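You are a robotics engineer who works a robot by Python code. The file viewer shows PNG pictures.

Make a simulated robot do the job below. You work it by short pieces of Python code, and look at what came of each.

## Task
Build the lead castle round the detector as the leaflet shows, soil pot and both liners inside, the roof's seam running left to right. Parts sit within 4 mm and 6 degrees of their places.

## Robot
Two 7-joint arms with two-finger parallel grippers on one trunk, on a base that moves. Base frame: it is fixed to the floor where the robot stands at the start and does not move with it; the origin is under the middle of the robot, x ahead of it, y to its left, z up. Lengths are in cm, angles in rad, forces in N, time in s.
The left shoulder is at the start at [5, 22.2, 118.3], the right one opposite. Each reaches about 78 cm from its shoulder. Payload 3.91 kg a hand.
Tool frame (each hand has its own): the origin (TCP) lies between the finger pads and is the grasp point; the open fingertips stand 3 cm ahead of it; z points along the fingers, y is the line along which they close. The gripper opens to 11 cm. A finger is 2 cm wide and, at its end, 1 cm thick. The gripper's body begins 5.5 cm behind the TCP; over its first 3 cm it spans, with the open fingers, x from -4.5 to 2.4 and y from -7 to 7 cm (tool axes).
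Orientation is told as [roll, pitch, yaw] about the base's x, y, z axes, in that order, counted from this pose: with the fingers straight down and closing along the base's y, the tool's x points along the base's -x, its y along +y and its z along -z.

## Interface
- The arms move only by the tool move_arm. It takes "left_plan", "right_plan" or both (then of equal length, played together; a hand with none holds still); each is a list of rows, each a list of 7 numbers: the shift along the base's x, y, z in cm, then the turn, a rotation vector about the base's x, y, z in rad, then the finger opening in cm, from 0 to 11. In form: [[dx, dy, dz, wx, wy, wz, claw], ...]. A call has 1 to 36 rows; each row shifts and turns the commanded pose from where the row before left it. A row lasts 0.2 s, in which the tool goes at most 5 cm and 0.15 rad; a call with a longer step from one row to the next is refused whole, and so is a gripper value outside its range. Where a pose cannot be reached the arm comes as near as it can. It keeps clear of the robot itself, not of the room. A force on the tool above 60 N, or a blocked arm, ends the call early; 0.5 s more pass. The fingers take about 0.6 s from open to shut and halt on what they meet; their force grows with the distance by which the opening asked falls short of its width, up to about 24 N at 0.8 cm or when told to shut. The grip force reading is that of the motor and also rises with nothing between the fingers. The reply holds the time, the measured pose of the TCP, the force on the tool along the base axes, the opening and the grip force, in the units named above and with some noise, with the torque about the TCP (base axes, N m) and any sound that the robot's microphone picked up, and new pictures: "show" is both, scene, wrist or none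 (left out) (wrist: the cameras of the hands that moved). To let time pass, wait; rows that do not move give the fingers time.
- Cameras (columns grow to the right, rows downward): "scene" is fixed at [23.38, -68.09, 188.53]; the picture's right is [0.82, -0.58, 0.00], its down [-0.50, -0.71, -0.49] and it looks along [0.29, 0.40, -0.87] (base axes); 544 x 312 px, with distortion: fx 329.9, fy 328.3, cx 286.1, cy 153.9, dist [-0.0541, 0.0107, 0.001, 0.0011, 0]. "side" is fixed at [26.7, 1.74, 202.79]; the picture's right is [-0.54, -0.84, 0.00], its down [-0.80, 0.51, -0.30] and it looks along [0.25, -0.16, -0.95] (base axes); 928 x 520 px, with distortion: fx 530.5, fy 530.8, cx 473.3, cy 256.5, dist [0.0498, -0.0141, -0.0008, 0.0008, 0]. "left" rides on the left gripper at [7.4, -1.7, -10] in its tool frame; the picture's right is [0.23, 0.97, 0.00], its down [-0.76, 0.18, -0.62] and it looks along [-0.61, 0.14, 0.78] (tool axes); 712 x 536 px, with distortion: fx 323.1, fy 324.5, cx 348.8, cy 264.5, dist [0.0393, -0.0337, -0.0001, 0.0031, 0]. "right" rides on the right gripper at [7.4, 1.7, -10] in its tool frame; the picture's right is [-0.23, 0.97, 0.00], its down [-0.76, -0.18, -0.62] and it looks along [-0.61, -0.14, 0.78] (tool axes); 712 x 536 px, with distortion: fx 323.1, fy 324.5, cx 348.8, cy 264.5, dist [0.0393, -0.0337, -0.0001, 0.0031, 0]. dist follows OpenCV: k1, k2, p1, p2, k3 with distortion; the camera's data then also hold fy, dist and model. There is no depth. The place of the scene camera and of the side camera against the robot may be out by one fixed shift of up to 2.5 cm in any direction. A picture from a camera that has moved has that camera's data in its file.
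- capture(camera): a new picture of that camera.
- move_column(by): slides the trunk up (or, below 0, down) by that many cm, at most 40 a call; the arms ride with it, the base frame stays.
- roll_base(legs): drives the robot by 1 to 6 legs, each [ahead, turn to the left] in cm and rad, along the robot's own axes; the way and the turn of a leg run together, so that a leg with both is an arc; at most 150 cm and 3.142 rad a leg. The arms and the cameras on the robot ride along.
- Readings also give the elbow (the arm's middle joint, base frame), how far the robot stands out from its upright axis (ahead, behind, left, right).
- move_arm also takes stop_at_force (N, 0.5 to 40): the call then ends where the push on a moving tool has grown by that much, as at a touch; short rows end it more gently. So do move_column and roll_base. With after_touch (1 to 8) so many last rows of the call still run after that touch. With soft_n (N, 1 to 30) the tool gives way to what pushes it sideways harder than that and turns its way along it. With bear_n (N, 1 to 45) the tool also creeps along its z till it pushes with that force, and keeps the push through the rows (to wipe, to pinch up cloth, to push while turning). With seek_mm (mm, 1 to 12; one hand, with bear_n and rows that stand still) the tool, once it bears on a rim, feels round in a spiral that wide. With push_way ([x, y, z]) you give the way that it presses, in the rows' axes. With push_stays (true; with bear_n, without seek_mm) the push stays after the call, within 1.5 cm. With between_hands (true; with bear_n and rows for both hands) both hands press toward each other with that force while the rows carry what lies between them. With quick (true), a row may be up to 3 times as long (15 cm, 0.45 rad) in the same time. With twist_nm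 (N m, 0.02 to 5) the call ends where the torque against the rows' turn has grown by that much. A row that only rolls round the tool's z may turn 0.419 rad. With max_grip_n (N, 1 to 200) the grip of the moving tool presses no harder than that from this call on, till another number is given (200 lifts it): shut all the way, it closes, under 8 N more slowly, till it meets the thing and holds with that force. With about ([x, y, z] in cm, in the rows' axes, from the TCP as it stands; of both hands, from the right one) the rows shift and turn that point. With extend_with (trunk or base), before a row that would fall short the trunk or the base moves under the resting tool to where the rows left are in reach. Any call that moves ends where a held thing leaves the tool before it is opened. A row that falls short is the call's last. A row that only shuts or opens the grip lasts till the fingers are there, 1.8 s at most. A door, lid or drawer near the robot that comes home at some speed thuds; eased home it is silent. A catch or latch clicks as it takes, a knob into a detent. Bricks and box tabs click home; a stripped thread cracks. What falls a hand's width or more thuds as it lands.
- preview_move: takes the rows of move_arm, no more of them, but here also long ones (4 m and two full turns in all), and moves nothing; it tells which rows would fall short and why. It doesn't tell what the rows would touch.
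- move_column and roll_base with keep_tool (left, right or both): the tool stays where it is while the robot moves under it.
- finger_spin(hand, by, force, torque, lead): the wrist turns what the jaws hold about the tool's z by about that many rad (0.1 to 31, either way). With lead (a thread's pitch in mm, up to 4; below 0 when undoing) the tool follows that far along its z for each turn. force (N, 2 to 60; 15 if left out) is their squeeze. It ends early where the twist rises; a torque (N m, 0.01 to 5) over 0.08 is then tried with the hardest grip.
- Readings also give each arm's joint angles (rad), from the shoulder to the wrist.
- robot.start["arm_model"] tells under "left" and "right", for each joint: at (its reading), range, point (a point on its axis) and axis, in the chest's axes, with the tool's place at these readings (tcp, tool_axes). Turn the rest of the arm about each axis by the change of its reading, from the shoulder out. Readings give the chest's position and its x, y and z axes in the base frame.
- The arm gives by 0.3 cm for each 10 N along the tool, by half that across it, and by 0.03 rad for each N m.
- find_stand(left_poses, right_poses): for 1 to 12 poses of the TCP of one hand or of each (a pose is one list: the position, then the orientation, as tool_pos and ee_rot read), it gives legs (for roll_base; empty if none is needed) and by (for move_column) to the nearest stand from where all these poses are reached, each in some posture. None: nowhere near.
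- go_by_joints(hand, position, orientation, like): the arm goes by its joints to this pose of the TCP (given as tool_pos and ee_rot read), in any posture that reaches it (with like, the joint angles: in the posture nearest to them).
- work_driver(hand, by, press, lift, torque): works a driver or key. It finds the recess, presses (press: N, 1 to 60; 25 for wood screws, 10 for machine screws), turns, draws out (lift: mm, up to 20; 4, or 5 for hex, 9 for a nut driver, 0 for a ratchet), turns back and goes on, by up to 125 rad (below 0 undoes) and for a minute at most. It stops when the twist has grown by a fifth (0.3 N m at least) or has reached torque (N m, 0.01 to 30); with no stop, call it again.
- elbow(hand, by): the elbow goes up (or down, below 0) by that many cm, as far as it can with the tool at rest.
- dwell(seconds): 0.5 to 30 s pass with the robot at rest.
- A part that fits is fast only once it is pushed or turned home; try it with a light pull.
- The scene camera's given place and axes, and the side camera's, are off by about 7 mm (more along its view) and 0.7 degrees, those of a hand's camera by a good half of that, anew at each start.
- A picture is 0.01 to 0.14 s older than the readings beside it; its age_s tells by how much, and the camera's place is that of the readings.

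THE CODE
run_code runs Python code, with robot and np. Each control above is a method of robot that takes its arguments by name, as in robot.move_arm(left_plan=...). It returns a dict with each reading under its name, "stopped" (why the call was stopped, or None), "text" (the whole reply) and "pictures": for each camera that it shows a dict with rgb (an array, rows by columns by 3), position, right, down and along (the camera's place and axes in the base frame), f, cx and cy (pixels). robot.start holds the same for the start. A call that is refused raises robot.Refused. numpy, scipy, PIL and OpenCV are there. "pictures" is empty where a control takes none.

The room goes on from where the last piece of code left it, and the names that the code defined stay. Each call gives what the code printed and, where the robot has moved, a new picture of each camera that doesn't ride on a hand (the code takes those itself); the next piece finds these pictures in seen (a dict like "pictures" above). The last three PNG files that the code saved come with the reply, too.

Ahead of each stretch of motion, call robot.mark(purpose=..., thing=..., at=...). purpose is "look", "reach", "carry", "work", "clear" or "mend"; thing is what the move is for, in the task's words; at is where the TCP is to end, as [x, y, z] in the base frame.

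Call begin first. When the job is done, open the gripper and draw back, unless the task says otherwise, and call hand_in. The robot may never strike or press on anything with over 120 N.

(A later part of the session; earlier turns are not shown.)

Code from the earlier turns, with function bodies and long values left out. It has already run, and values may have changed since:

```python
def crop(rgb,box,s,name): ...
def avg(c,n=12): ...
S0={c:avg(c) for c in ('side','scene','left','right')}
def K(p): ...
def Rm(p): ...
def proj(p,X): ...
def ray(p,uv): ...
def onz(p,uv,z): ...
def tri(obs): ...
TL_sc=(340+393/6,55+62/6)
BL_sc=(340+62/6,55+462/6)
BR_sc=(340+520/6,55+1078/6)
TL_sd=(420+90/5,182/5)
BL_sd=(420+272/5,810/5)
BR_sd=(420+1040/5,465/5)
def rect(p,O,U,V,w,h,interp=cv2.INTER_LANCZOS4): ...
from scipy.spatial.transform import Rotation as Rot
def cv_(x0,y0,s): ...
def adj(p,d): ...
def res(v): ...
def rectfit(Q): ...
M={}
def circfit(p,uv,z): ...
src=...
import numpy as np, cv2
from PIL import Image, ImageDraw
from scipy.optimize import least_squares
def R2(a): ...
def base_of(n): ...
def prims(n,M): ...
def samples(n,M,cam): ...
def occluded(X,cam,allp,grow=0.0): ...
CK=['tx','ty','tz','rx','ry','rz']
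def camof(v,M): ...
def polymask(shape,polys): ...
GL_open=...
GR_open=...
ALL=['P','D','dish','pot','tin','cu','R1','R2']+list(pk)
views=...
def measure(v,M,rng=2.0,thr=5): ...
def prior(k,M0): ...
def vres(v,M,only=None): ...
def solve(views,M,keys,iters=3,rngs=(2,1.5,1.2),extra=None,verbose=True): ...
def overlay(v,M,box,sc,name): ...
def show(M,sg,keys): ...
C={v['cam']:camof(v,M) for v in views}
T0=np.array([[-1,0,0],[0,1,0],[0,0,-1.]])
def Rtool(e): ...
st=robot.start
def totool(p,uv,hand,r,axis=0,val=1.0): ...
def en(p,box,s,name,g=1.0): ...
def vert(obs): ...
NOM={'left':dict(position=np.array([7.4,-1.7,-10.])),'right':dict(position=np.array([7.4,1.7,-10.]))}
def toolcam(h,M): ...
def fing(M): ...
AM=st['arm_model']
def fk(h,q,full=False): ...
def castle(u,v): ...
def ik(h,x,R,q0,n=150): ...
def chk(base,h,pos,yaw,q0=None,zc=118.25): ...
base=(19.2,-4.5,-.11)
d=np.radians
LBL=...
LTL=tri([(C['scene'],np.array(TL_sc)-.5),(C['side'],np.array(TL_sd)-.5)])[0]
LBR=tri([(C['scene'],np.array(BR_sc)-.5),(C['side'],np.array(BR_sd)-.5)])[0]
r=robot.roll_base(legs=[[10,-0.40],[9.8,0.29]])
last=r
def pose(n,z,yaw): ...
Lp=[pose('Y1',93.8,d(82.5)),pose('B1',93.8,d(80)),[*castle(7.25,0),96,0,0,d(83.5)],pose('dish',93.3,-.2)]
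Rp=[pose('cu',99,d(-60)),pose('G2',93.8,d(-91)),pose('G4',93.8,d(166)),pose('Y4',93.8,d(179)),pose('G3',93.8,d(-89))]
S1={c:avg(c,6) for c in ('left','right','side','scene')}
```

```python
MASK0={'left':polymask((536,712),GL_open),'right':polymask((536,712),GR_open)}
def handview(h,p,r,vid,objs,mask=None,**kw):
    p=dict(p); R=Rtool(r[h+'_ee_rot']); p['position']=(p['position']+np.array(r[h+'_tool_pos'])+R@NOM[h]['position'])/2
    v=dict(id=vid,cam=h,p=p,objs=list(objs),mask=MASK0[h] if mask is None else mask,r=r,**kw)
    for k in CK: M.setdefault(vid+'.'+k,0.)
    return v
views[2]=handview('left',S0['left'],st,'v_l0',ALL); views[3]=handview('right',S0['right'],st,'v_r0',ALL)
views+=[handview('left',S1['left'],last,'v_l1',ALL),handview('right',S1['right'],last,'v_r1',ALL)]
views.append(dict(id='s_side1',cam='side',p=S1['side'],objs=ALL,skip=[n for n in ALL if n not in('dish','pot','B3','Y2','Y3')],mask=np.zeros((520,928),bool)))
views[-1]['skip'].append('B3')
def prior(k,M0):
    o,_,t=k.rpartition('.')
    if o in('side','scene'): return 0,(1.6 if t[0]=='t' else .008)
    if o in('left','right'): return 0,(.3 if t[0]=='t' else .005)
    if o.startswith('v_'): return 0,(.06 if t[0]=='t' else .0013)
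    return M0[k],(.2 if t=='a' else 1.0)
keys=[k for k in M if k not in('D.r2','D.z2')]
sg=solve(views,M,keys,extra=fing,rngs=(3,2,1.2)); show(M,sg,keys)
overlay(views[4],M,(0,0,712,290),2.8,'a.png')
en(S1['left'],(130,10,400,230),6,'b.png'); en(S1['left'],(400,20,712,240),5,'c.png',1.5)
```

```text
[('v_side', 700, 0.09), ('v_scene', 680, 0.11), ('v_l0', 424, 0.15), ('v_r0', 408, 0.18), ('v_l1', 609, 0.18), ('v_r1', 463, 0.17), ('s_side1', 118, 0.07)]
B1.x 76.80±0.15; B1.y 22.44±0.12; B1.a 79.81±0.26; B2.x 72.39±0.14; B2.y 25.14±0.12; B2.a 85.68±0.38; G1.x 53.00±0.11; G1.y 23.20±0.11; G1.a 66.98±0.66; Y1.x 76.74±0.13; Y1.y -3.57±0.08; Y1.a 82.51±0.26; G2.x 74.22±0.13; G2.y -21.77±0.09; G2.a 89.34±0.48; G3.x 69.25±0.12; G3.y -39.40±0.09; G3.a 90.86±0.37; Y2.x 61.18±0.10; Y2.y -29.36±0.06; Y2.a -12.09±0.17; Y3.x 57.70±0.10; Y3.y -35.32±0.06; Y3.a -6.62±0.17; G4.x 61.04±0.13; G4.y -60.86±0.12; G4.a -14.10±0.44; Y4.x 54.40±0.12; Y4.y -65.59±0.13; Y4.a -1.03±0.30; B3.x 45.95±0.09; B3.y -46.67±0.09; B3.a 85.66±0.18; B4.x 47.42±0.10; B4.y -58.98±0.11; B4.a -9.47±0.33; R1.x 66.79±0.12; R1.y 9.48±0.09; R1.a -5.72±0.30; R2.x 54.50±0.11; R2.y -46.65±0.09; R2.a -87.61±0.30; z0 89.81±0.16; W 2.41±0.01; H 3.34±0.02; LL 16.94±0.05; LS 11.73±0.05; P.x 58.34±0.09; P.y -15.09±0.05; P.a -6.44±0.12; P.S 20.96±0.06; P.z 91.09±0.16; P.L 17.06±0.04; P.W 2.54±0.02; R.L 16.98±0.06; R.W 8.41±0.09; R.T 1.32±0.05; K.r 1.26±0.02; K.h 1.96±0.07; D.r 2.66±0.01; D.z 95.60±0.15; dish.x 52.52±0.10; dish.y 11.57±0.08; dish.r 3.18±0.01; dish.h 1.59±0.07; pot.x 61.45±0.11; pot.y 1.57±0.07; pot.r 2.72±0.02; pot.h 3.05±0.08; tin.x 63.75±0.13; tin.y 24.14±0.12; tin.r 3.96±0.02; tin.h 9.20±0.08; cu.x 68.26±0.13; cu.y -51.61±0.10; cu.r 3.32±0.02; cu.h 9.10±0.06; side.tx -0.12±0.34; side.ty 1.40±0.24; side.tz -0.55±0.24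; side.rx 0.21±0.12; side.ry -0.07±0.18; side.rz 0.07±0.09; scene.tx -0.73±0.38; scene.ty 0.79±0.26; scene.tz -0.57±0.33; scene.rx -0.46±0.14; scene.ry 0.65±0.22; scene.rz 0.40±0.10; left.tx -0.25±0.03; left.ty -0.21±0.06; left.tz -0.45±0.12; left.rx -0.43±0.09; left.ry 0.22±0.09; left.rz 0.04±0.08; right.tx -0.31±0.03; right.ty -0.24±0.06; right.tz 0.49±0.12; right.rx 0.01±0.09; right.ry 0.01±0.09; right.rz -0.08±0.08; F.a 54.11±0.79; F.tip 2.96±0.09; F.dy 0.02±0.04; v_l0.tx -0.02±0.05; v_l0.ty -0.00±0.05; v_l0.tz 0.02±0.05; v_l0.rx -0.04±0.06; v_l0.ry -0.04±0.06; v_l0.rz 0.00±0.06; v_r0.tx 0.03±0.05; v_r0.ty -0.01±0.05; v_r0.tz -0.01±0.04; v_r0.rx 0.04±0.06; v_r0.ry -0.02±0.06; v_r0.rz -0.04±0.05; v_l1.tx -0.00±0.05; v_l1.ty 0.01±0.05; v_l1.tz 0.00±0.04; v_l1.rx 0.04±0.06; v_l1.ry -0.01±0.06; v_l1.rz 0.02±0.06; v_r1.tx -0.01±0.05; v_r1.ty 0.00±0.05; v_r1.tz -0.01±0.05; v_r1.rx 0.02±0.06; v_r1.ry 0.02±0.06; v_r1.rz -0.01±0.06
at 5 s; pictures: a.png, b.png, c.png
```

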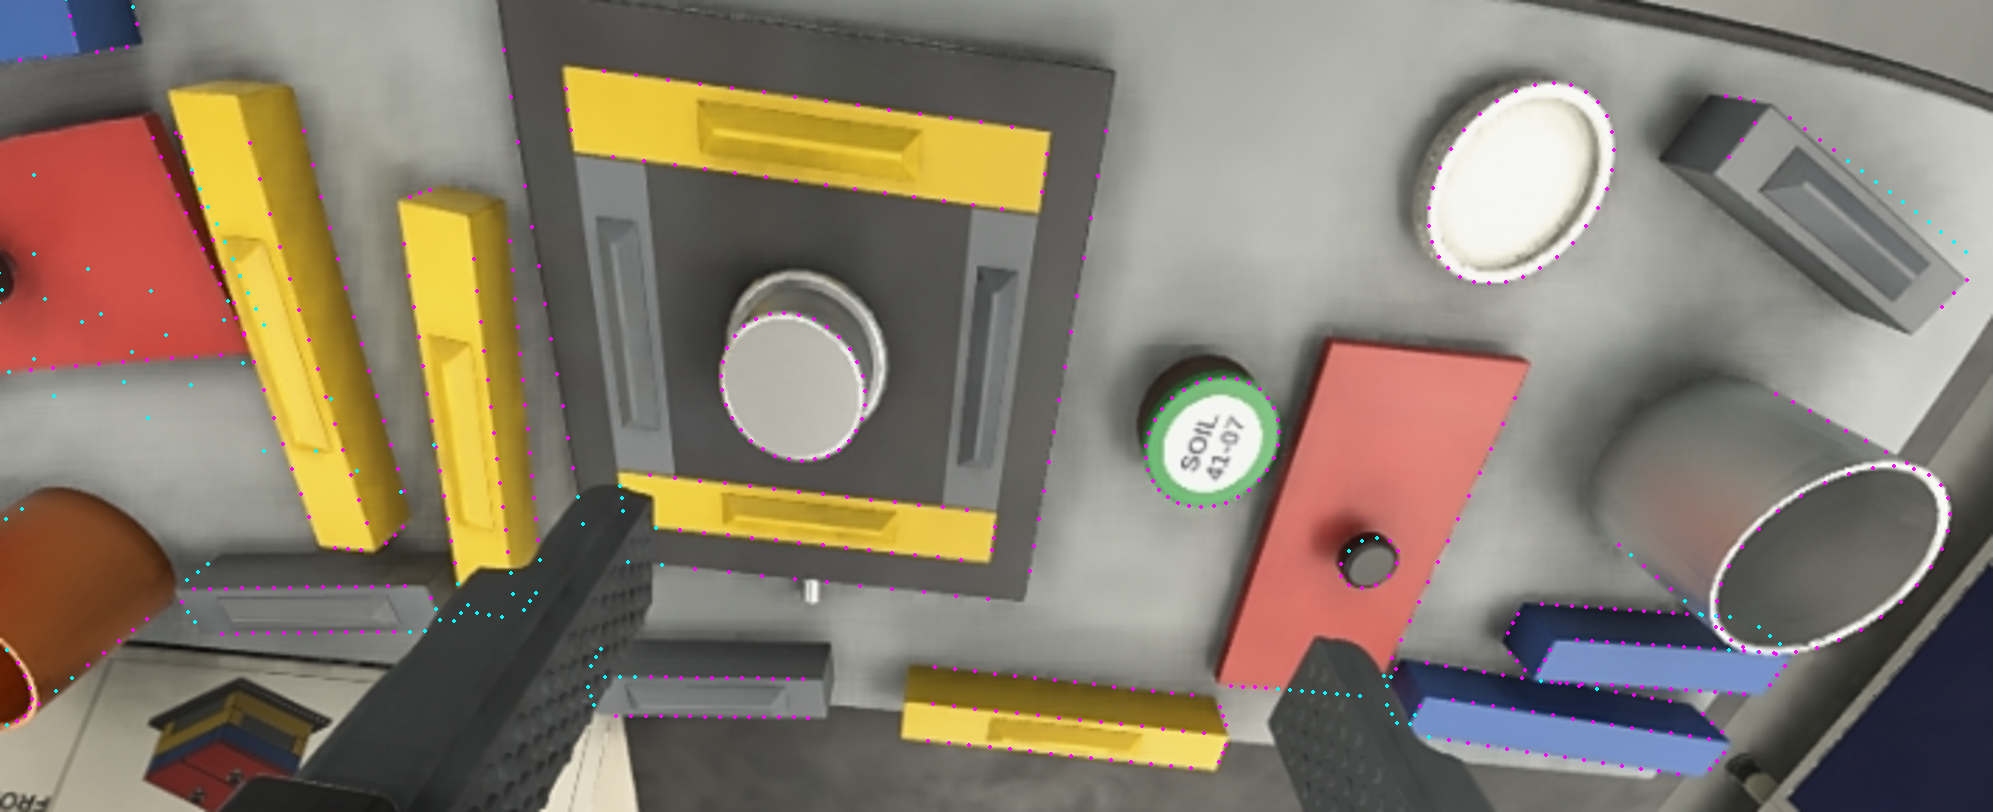

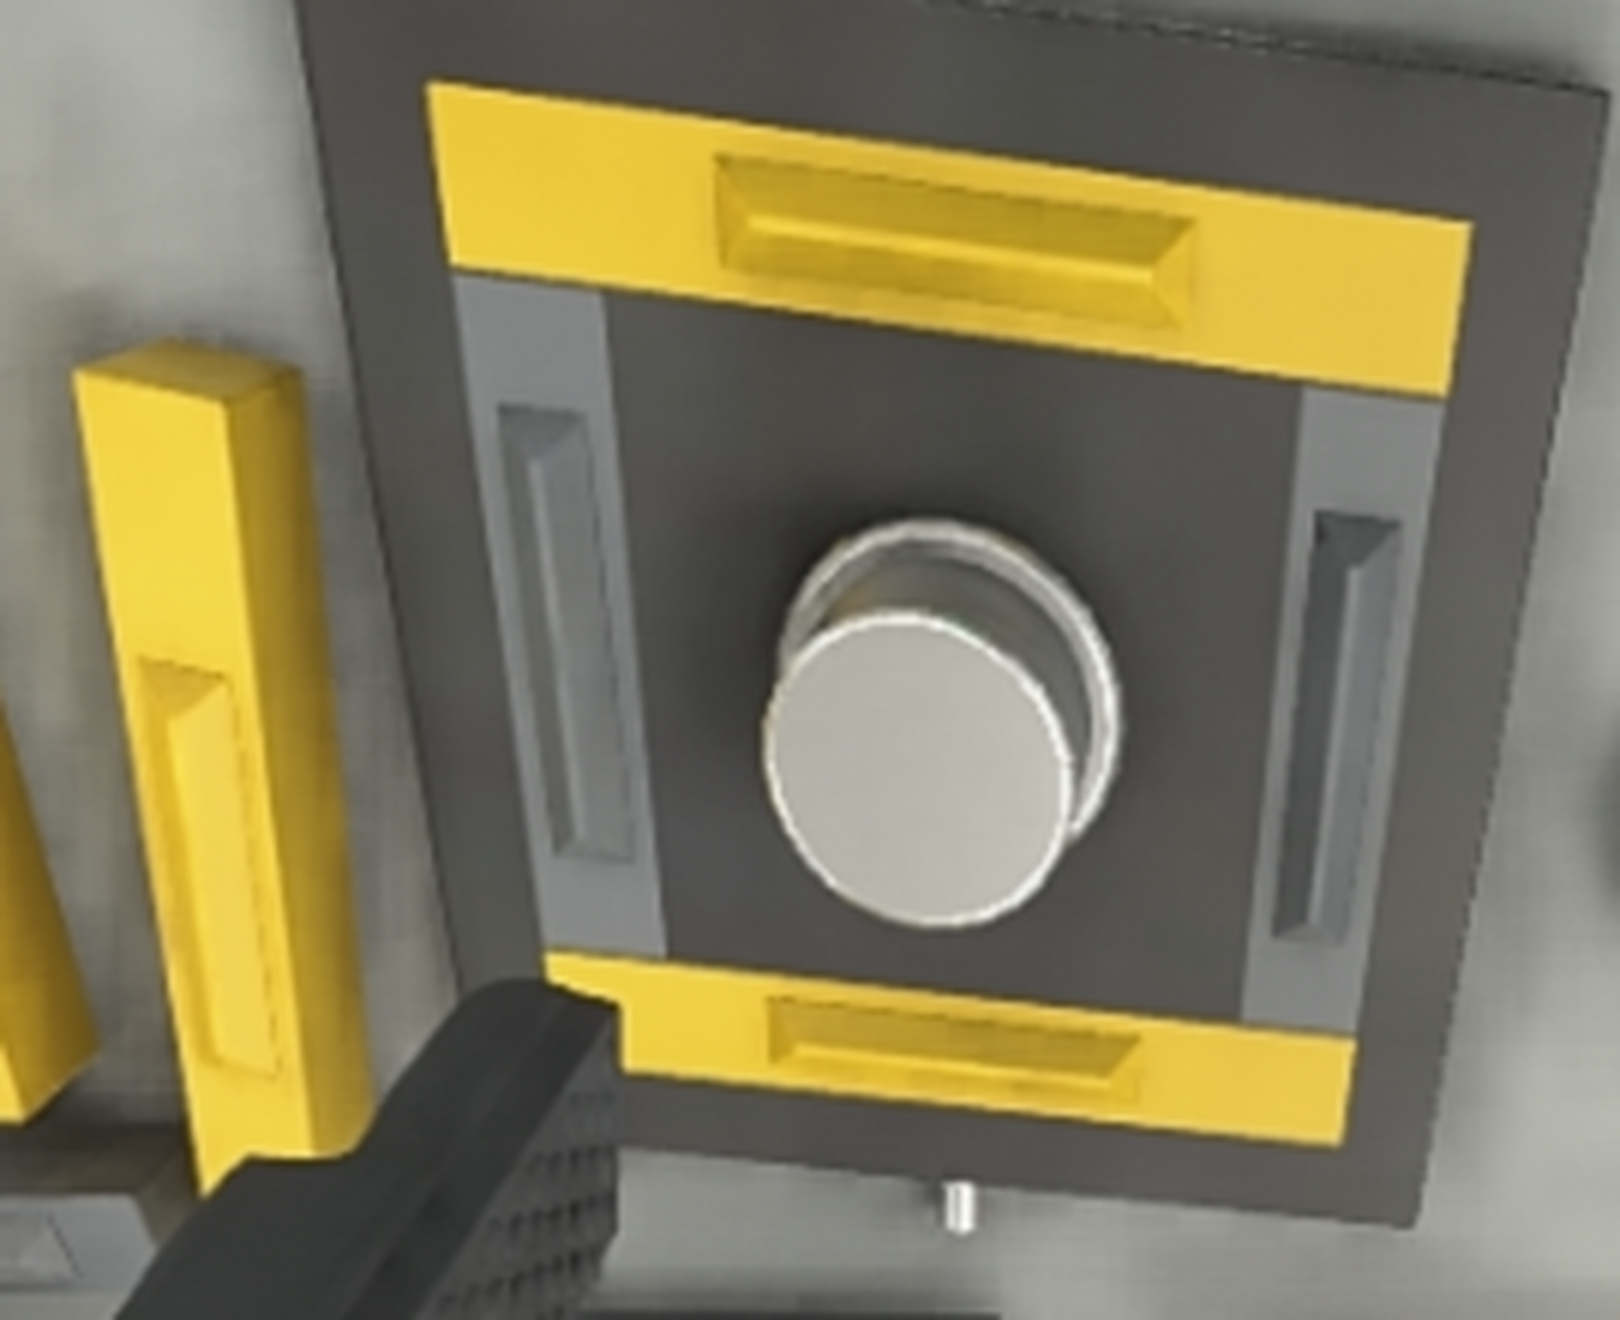

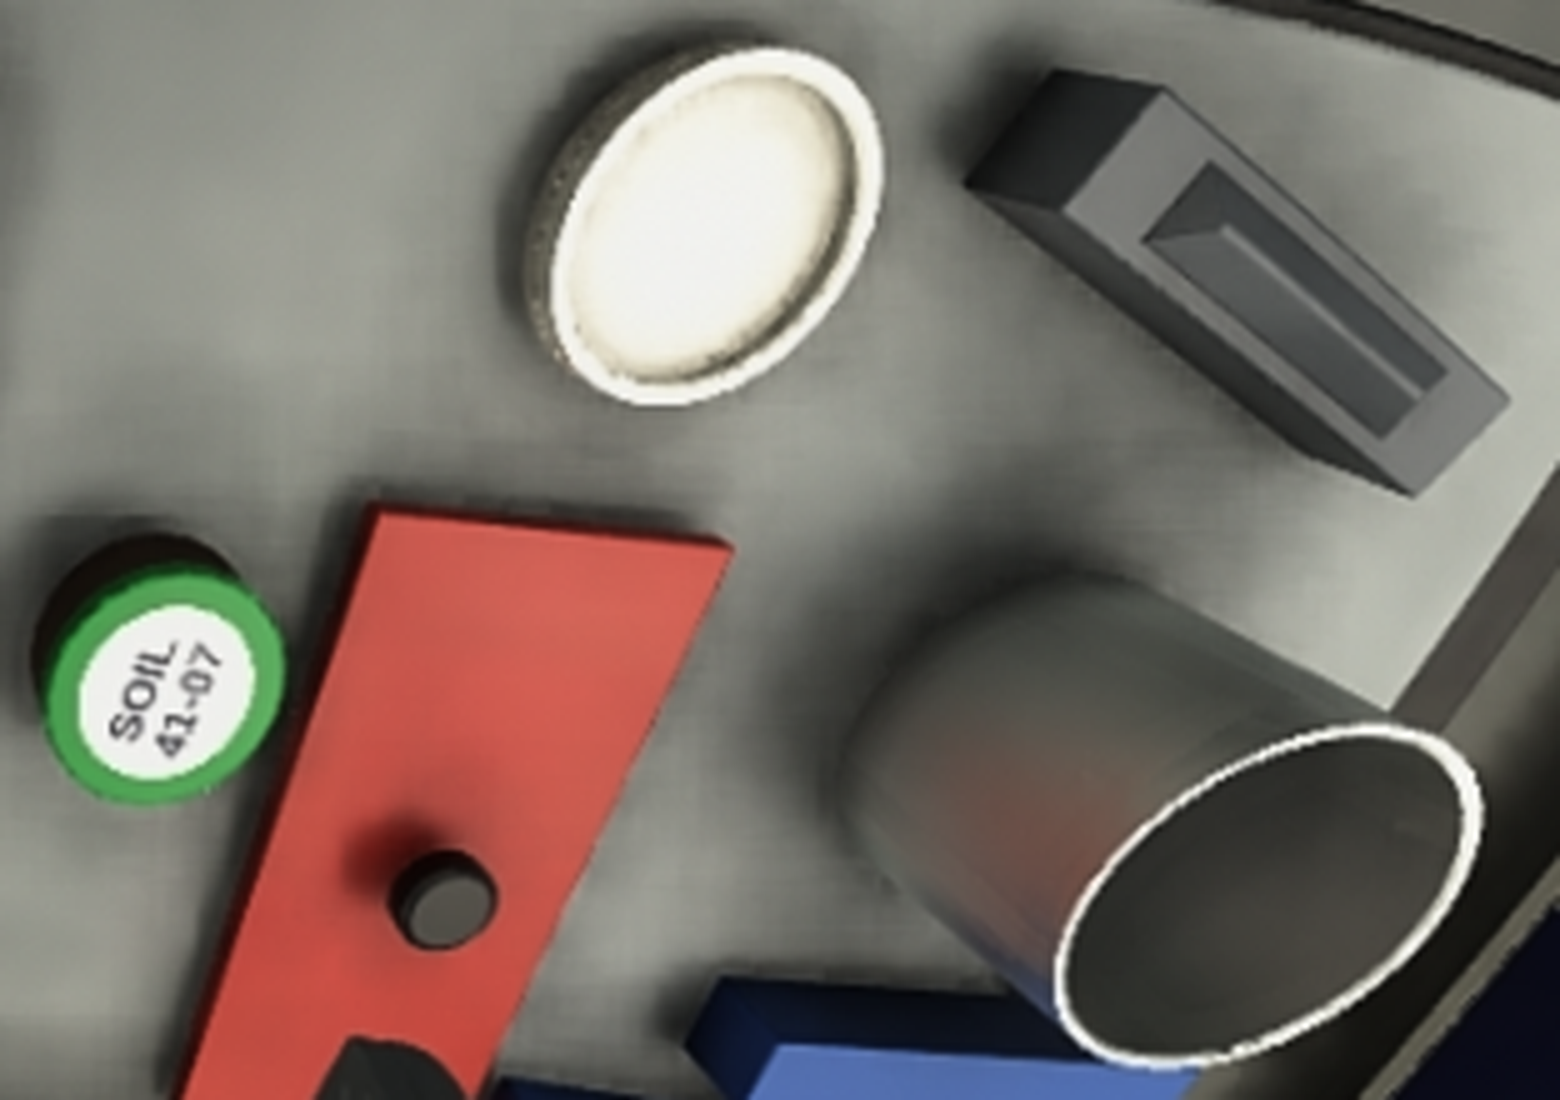

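```python
src=src.replace("seg(A+up,B+up,k,not(0<f<0.25 and H>0) and not (0<f and 0<H<1.5 and f*H/np.linalg.norm(vd)<0.012))","seg(A+up,B+up,k,not (0<f and H>0 and 0.002<f*H/np.linalg.norm(vd)<0.009))").replace("f>0.25 and f*H/np.linalg.norm(vd)>0.012","f*H/np.linalg.norm(vd)>0.012")
exec(src)
CMD={h:dict(p=np.array(last[h+'_tool_pos'],float),yaw=last[h+'_ee_rot'][2],g=11.0) for h in('left','right')}
def path(h,wps,v=4.2,w=0.14,blend=4.0,ramp=2.5):
    """wps: (x,y,z,yaw,claw); None keeps the last value. Rounded corners, eased speed. Returns absolute samples per row."""
    c=CMD[h]; Q=[np.r_[c['p'],c['yaw'],c['g']]]
    for q in wps: Q.append(np.array([Q[-1][i] if (i>=len(q) or q[i] is None) else q[i] for i in range(5)],float))
    pts=[Q[0]]
    for i in range(1,len(Q)-1):
        a,b,cc=Q[i-1:i+2]; la=np.linalg.norm((b-a)[:3])+1e-6; lb=np.linalg.norm((cc-b)[:3])+1e-6
        bl=blend[i-1] if hasattr(blend,'__len__') else blend
        A=b+(a-b)*min(bl/la,.5 if i>1 else .8); B=b+(cc-b)*min(bl/lb,.5 if i<len(Q)-2 else .8)
        pts+=[(1-t)**2*A+2*t*(1-t)*b+t*t*B for t in np.linspace(0,1,12)]
    pts=np.array(pts+[Q[-1]]); dd=np.diff(pts,axis=0)
    cost=np.maximum(np.maximum(np.linalg.norm(dd[:,:3],axis=1)/v,np.abs(dd[:,3])/w),np.abs(dd[:,4])/3.0)+1e-9
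    S=np.r_[0,np.cumsum(cost)]; L=S[-1]; N=max(1,int(np.ceil(L)))
    while True:
        k=np.arange(N)+.5; sp=np.minimum(1,np.minimum(k+.3,N-k+.3)/ramp)
        if sp.sum()>=L-1e-6: break
        N+=1
    s=np.r_[0,np.cumsum(sp)]/sp.sum()*L
    return np.stack([np.interp(s,S,pts[:,i]) for i in range(5)],1)
def rows_of(A):
    dd=np.diff(A,axis=0); return [[*map(float,dd[i,:3]),0.,0.,float(dd[i,3]),float(np.clip(A[i+1,4],0,11))] for i in range(len(dd))]
def brief(r,hs):
    for h in hs:
        print(h,'pos',r[h+'_tool_pos'],'err',(np.array(r[h+'_tool_pos'])-CMD[h]['p']).round(2),'rot',r[h+'_ee_rot'],'F',r[h+'_ft_force'],'T',r[h+'_torque'],'w',r[h+'_grip_width'],'gf',r[h+'_grasp_force'],'\n   q',r[h+'_joint angles'],'elb',r[h+'_elbow'])
    ex=[l for l in r['text'].split('\n') if l.split(':')[0] not in r or l.startswith('stop')]
    print('   t',r['t'],'chest',r['chest position'],r['stopped'],ex)
def run(plans,still=0,pre=False,quiet=False,**kw):
    global last
    n=max(len(A) for A in plans.values())+still
    plans={h:np.vstack([A]+[A[-1:]]*(n-len(A))) for h,A in plans.items()}
    rows={h+'_plan':rows_of(A) for h,A in plans.items()}
    if pre: t=robot.preview_move(**rows)['text']; print(n-1,'rows:',t); return t
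    r=robot.move_arm(**rows,**kw); last=r
    for h,A in plans.items():
        if r['stopped']:
            y=r[h+'_ee_rot'][2]; y+=2*np.pi*np.round((A[-1,3]-y)/(2*np.pi))
            CMD[h].update(p=np.array(r[h+'_tool_pos'],float),yaw=y,g=A[-1,4])
        else: CMD[h].update(p=A[-1,:3].copy(),yaw=A[-1,3],g=A[-1,4])
    if not quiet: brief(r,plans)
    return r
A=path('left',[(53.0,9.5,110,-.42,8.2),(M['dish.x'],M['dish.y'],101,-.45,8.2)],blend=6)
t=run({'left':A},pre=True)
```

```text
9 rows: every row is in reach
at 5 s; pictures: scene, side
```

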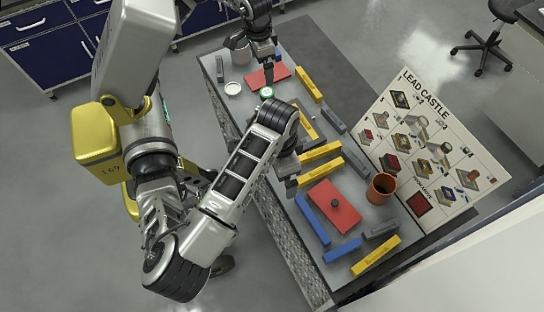

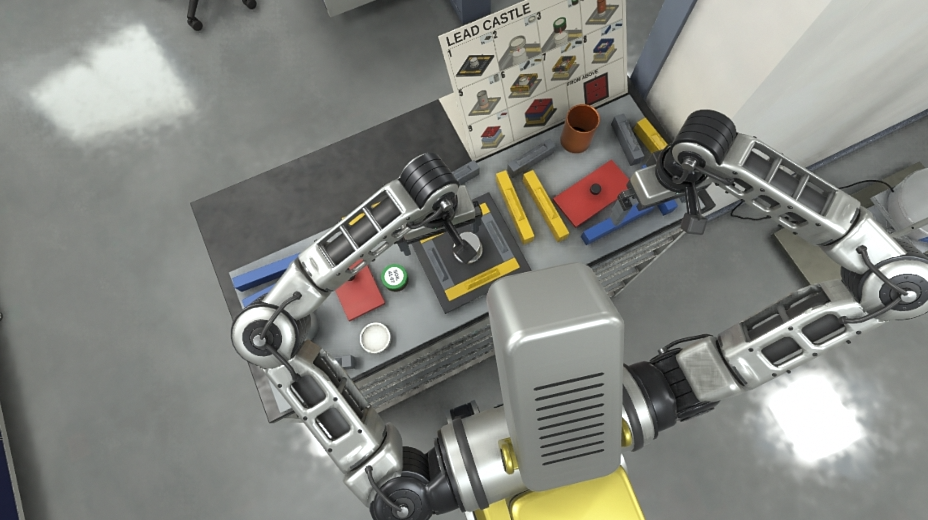

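```python
BODY={'left':[(0,536),(0,420),(55,385),(30,350),(58,300),(80,275),(122,292),(592,356),(645,440),(712,536)],
      'right':[(0,536),(45,470),(80,400),(98,363),(110,372),(650,298),(675,285),(712,320),(712,536)]}
def gmask(h,w):
    p=toolcam(h,M); polys=[BODY[h]]
    for s in(1,-1):
        for (z0_,z1_,th) in((0,3.1,1.1),(-5.5,0.2,1.6),(-5.6,-4.2,1.9)):
            X=np.array([[x,s*(w/2+y),z] for x in(-1.1,1.15) for y in(-.08,th) for z in(z0_,z1_)])
            polys.append(cv2.convexHull(proj(p,X).astype(np.float32)).reshape(-1,2))
    return cv2.dilate(polymask((536,712),polys).astype(np.uint8),np.ones((5,5),np.uint8))>0
import io,contextlib
def snap(h,vid,objs,n=4,**kw):
    with contextlib.redirect_stdout(io.StringIO()): p=avg(h,n)
    return handview(h,p,last,vid,objs,gmask(h,last[h+'_grip_width']),**kw)
robot.mark(purpose="reach",thing="sample dish",at=[M['dish.x'],M['dish.y'],93.3])
run({'left':A})
v=snap('left','v_l2',ALL); views.append(v)
M['G1.a']=d(64)
keys=[k for k in M if k not in('D.r2','D.z2')]
sg=solve(views,M,keys,extra=fing,rngs=(3,2,1.2)); show(M,sg,[k for k in keys if k.split('.')[0] in('dish','pot','z0','P','D','left','v_l2','G1','H','W')])
overlay(v,M,(0,0,712,400),2.5,'a.png')
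```

```text
left pos [52.27, 11.57, 101.08] err [-0.25  0.    0.08] rot [-0.002, 0.0, -0.453] F [-0.3, -0.1, 0.0] T [-0.01, -0.02, -0.01] w 8.22 gf 0.1 
   q [1.749, 1.157, -1.696, 2.285, -1.491, 1.552, -2.241] elb [43.97, 39.23, 120.68]
   t 7.7 chest [14.99, -3.85, 118.22] None ['stops so far: 1']
[('v_side', 695, 0.09), ('v_scene', 673, 0.11), ('v_l0', 431, 0.15), ('v_r0', 450, 0.17), ('v_l1', 651, 0.18), ('v_r1', 525, 0.16), ('s_side1', 101, 0.07), ('v_l2', 166, 0.16)]
G1.x 52.91±0.08; G1.y 23.22±0.07; G1.a 63.79±0.24; z0 89.88±0.14; W 2.41±0.01; H 3.34±0.02; P.x 58.31±0.08; P.y -15.08±0.04; P.a -6.43±0.10; P.S 20.96±0.04; P.z 91.16±0.14; P.L 17.03±0.03; P.W 2.53±0.02; D.r 2.66±0.01; D.z 95.67±0.13; dish.x 52.49±0.08; dish.y 11.53±0.05; dish.r 3.18±0.01; dish.h 1.60±0.05; pot.x 61.43±0.08; pot.y 1.55±0.05; pot.r 2.72±0.01; pot.h 3.03±0.05; left.tx -0.25±0.02; left.ty -0.21±0.06; left.tz -0.45±0.12; left.rx -0.44±0.08; left.ry 0.23±0.07; left.rz 0.06±0.07; v_l2.tx 0.01±0.04; v_l2.ty 0.01±0.05; v_l2.tz -0.04±0.04; v_l2.rx 0.04±0.05; v_l2.ry -0.00±0.07; v_l2.rz -0.03±0.05
at 8 s; pictures: scene, side, a.png
```

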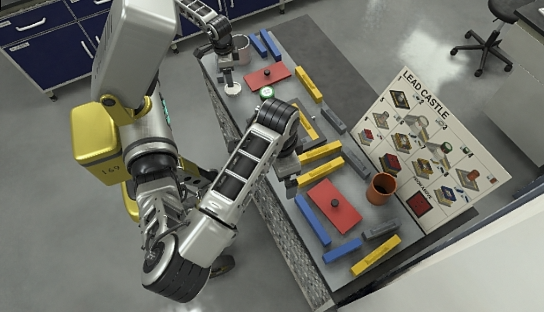

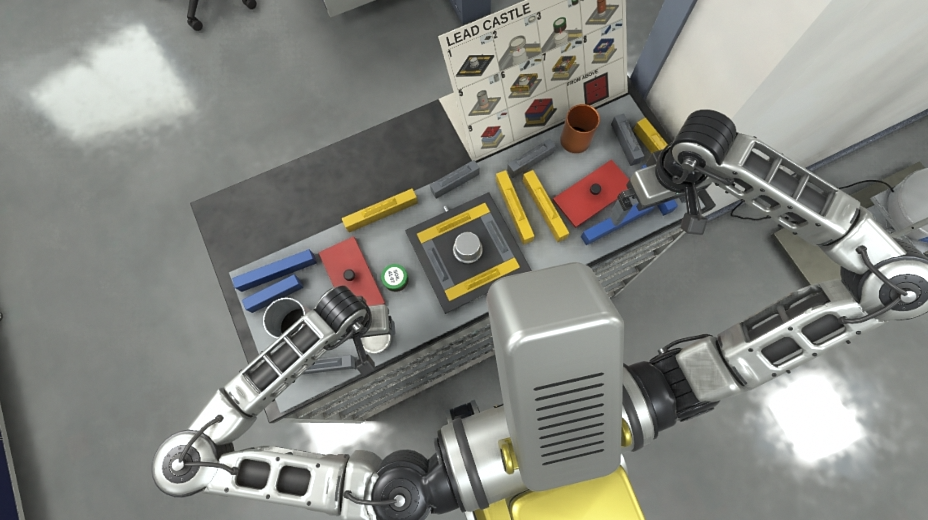

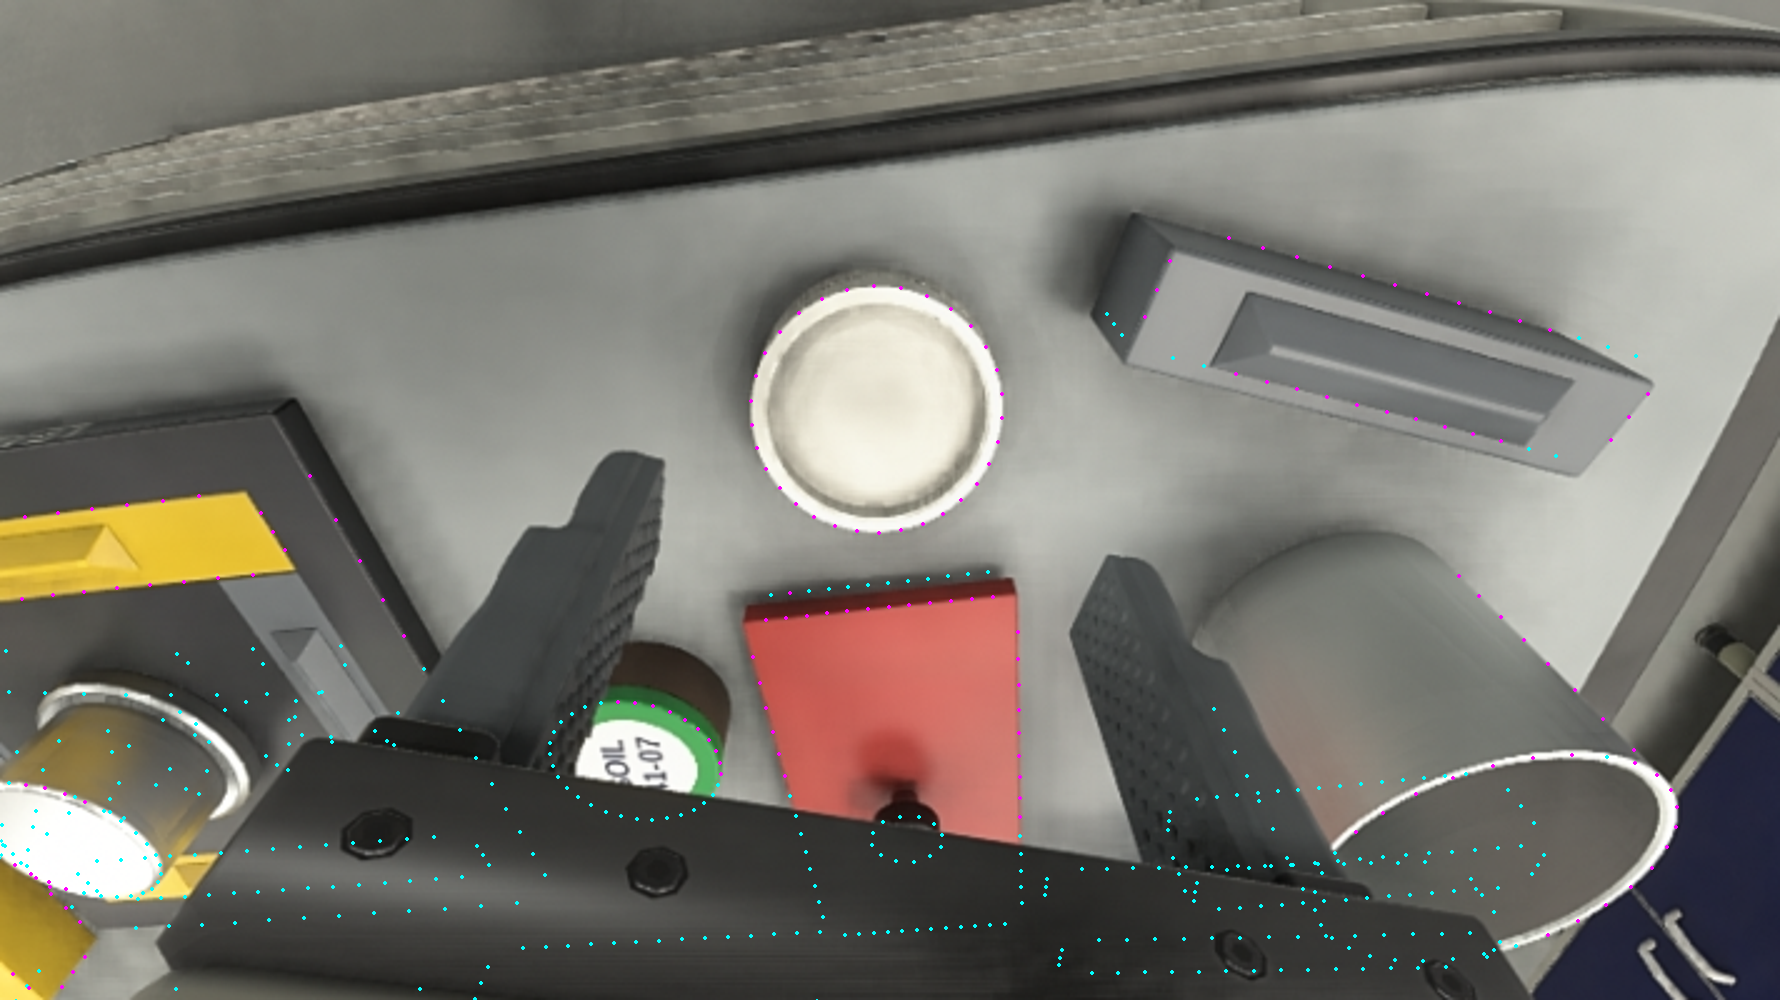

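```python
def sync(h,v=None,k=0.7):
    m=np.array(last[h+'_tool_pos'],float)
    if v is not None:
        e=np.array([M.get(v['id']+'.t'+a,0) for a in 'xyz']); m=v['p']['position']+e-Rtool(last[h+'_ee_rot'])@NOM[h]['position']
    CMD[h]['p']+=k*(m-CMD[h]['p']); dy=(last[h+'_ee_rot'][2]-CMD[h]['yaw']+np.pi)%(2*np.pi)-np.pi; CMD[h]['yaw']+=.5*dy
def grip(A,g,n=1):
    B=np.repeat(A[-1:],n,0); B[:,4]=g; return np.vstack([A,B])
sync('left',v)
cc,a,L,W=rectfit(onz(camof(v,M),np.array([(1171,250),(1652,383),(1577,476),(1127,362)])/2.5-.5,M['z0']+M['H'])); print(cc,np.degrees(a),L,W)
M['G1.x'],M['G1.y'],M['G1.a']=cc[0],cc[1],a
A=grip(path('left',[(M['dish.x'],M['dish.y'],97.5),(M['dish.x'],M['dish.y'],93.35)],v=3),5.3)
run({'left':A},still=1)
vg=snap('left','v_l3',ALL); Image.fromarray(vg['p']['rgb']).resize((1424,1072),Image.LANCZOS).save('a.png')
```

```text
[53.22 23.   93.22] 63.86906259703551 11.623054993590136 2.2909686059393253
left pos [52.58, 11.48, 93.33] err [ 0.09 -0.05 -0.02] rot [-0.002, 0.0, -0.451] F [-0.3, 0.3, -0.4] T [0.0, 0.03, 0.0] w 6.26 gf 22.1 
   q [1.56, 1.127, -1.792, 2.251, -1.721, 1.393, -2.225] elb [44.78, 38.86, 117.61]
   t 9.8 chest [14.99, -3.85, 118.22] None ['stops so far: 1']
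at 10 s; pictures: scene, side, a.png
```

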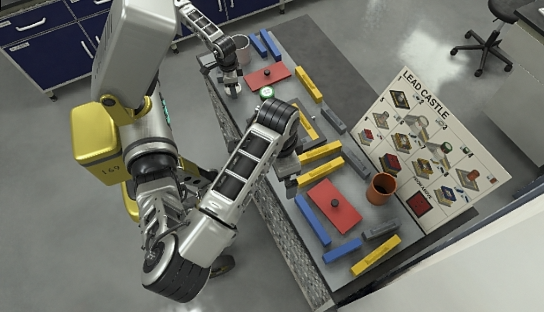

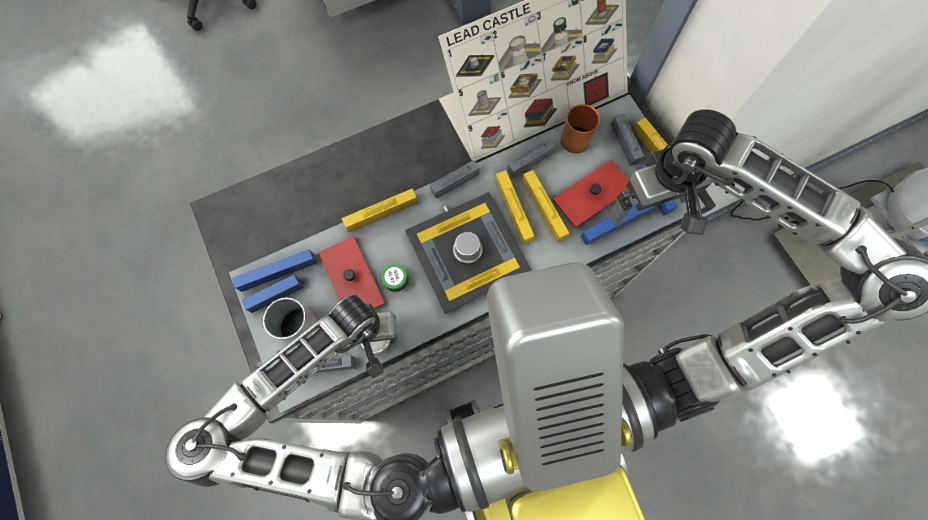

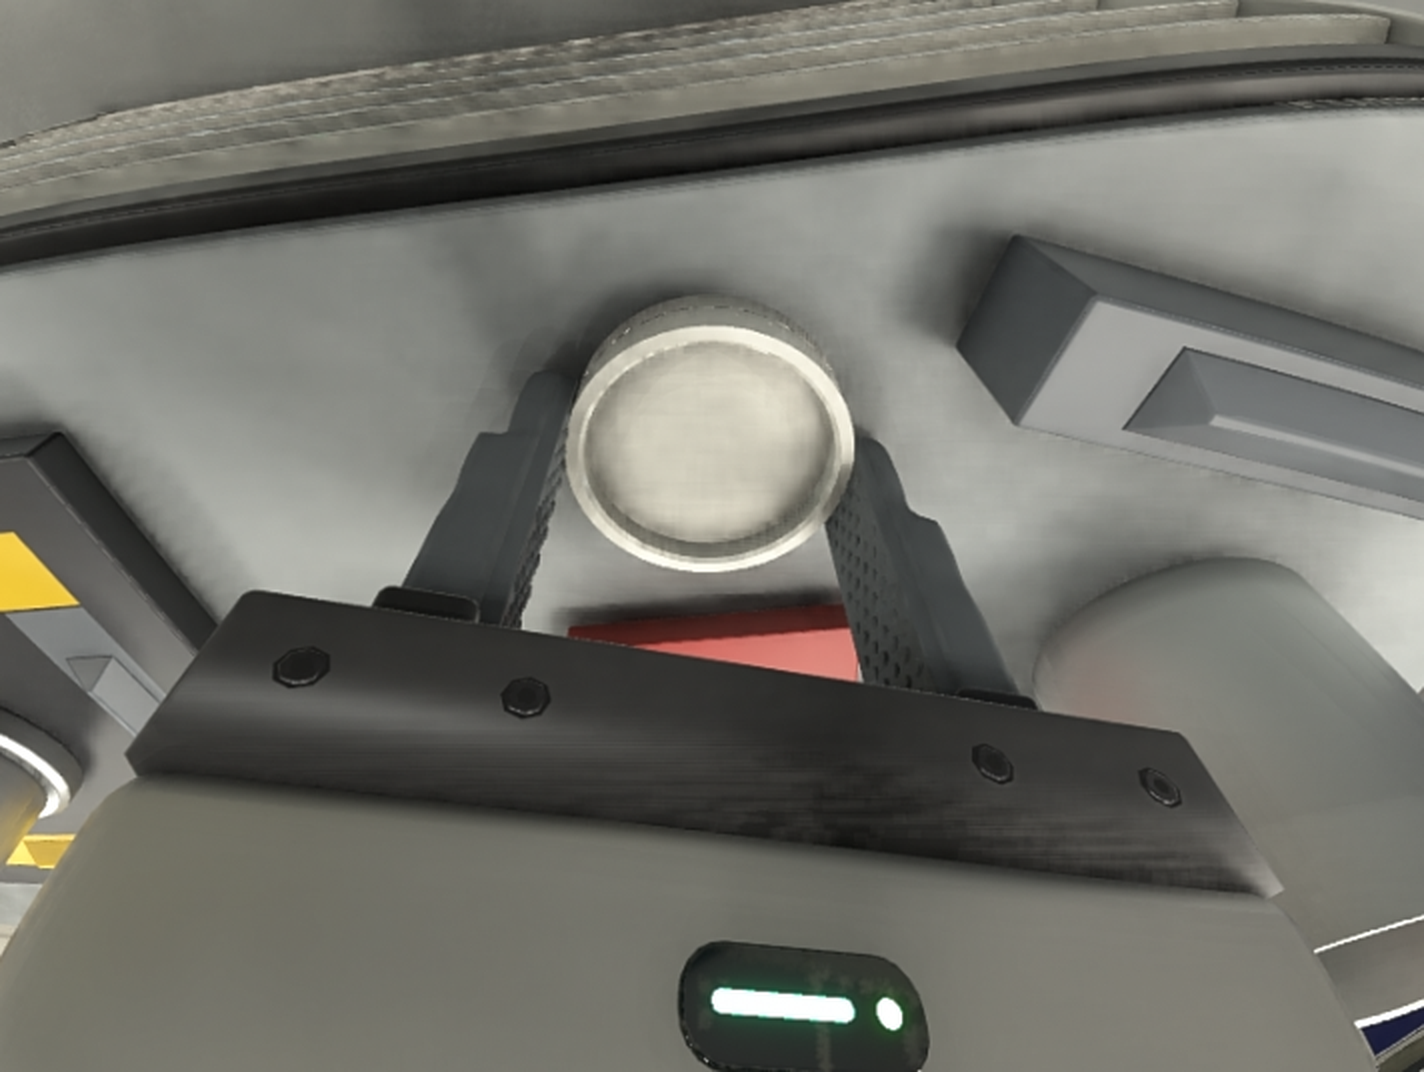

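```python
def tcp_of(v):
    h=v['cam']; e=np.array([M.get(v['id']+'.'+a,0) for a in CK]); R=Rtool(v['r'][h+'_ee_rot'])
    Rc=Rm(camof(v,M)); Rt=Rc.T@Rm(toolcam(h,M))
    return camof(v,M)['position']-Rt@toolcam(h,M)['position'],Rt
def inhand(v,n,guess,free='xy',rngs=(5,3,1.5)):
    for k,x in zip('xyza',guess): M[n+'.'+k]=x
    u=dict(v); u['objs']=[n]; u['skip']=()
    if u.get('hmask') is not None: u['mask']=u['hmask']
    sg=solve([u],M,[n+'.'+k for k in free],rngs=rngs,verbose=True); p,R=tcp_of(v)
    off=(np.array([M[n+'.'+k] for k in 'xyz'])-p)@R; v['held']=u
    print(n,'world',np.array([M[n+'.'+k] for k in 'xyz']),'in tool',off, ('rel yaw %.2f'%np.degrees((M[n+'.a']-np.arctan2(-R[1,0],-R[0,0])+np.pi/2)%np.pi-np.pi/2) if len(guess)>3 else ''))
    return off
off=inhand(vg,'dish@g',[M['dish.x'],M['dish.y'],M['z0']])
sync('left',vg,.5)
ON=[n for n in ALL if n!='dish']
robot.mark(purpose="carry",thing="sample dish",at=[M['P.x'],M['P.y'],98.5])
A=path('left',[(None,None,102.5),(M['P.x'],M['P.y']+3,104,.35),(M['P.x'],M['P.y'],102.0,.4)],blend=[5,3])
run({'left':A})
v=snap('left','v_l4',ON+['dish@h'])
p,R=tcp_of(v); off2=inhand(v,'dish@h',p+R@off,'xy')
v['skip']=['dish@h']; views.append(v)
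keys=[k for k in M if k not in('D.r2','D.z2') and '@' not in k and not k.startswith('v_l3')]
sg=solve(views,M,keys,extra=fing,rngs=(2,1.2)); show(M,sg,[k for k in keys if k.split('.')[0] in('z0','P','D','left','v_l4','G1')])
overlay(v,M,(0,0,712,400),2.5,'a.png')
```

```text
[('v_l3', 23, 0.13)]
dish@g world [52.52 11.55 89.88] in tool [0.09 0.05 3.45] 
left pos [58.26, -15.16, 102.02] err [-0.05 -0.08  0.02] rot [-0.001, -0.001, 0.4] F [0.8, 0.0, -0.7] T [-0.01, 0.0, 0.01] w 6.26 gf 21.6 
   q [1.724, 0.183, -1.676, 1.466, -1.412, 1.511, -1.243] elb [54.56, 13.44, 122.24]
   t 12.4 chest [14.84, -3.88, 118.17] None ['stops so far: 1']
[('v_l4', 22, 0.15)]
dish@h world [ 58.17 -15.15  98.56] in tool [0.09 0.04 3.45] 
[('v_side', 690, 0.09), ('v_scene', 680, 0.12), ('v_l0', 439, 0.16), ('v_r0', 451, 0.17), ('v_l1', 671, 0.17), ('v_r1', 525, 0.17), ('s_side1', 100, 0.08), ('v_l2', 172, 0.18), ('v_l4', 197, 0.17)]
G1.x 53.23±0.07; G1.y 23.06±0.06; G1.a 63.81±0.17; z0 89.94±0.13; P.x 58.29±0.06; P.y -15.06±0.03; P.a -6.46±0.09; P.S 20.94±0.03; P.z 91.21±0.12; P.L 17.02±0.03; P.W 2.52±0.01; D.r 2.66±0.01; D.z 95.72±0.12; left.tx -0.26±0.02; left.ty -0.21±0.06; left.tz -0.50±0.11; left.rx -0.46±0.07; left.ry 0.25±0.06; left.rz 0.05±0.07; v_l4.tx -0.00±0.04; v_l4.ty -0.04±0.04; v_l4.tz -0.01±0.04; v_l4.rx -0.02±0.05; v_l4.ry 0.01±0.06; v_l4.rz 0.00±0.05
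at 12 s; pictures: scene, side, a.png
```

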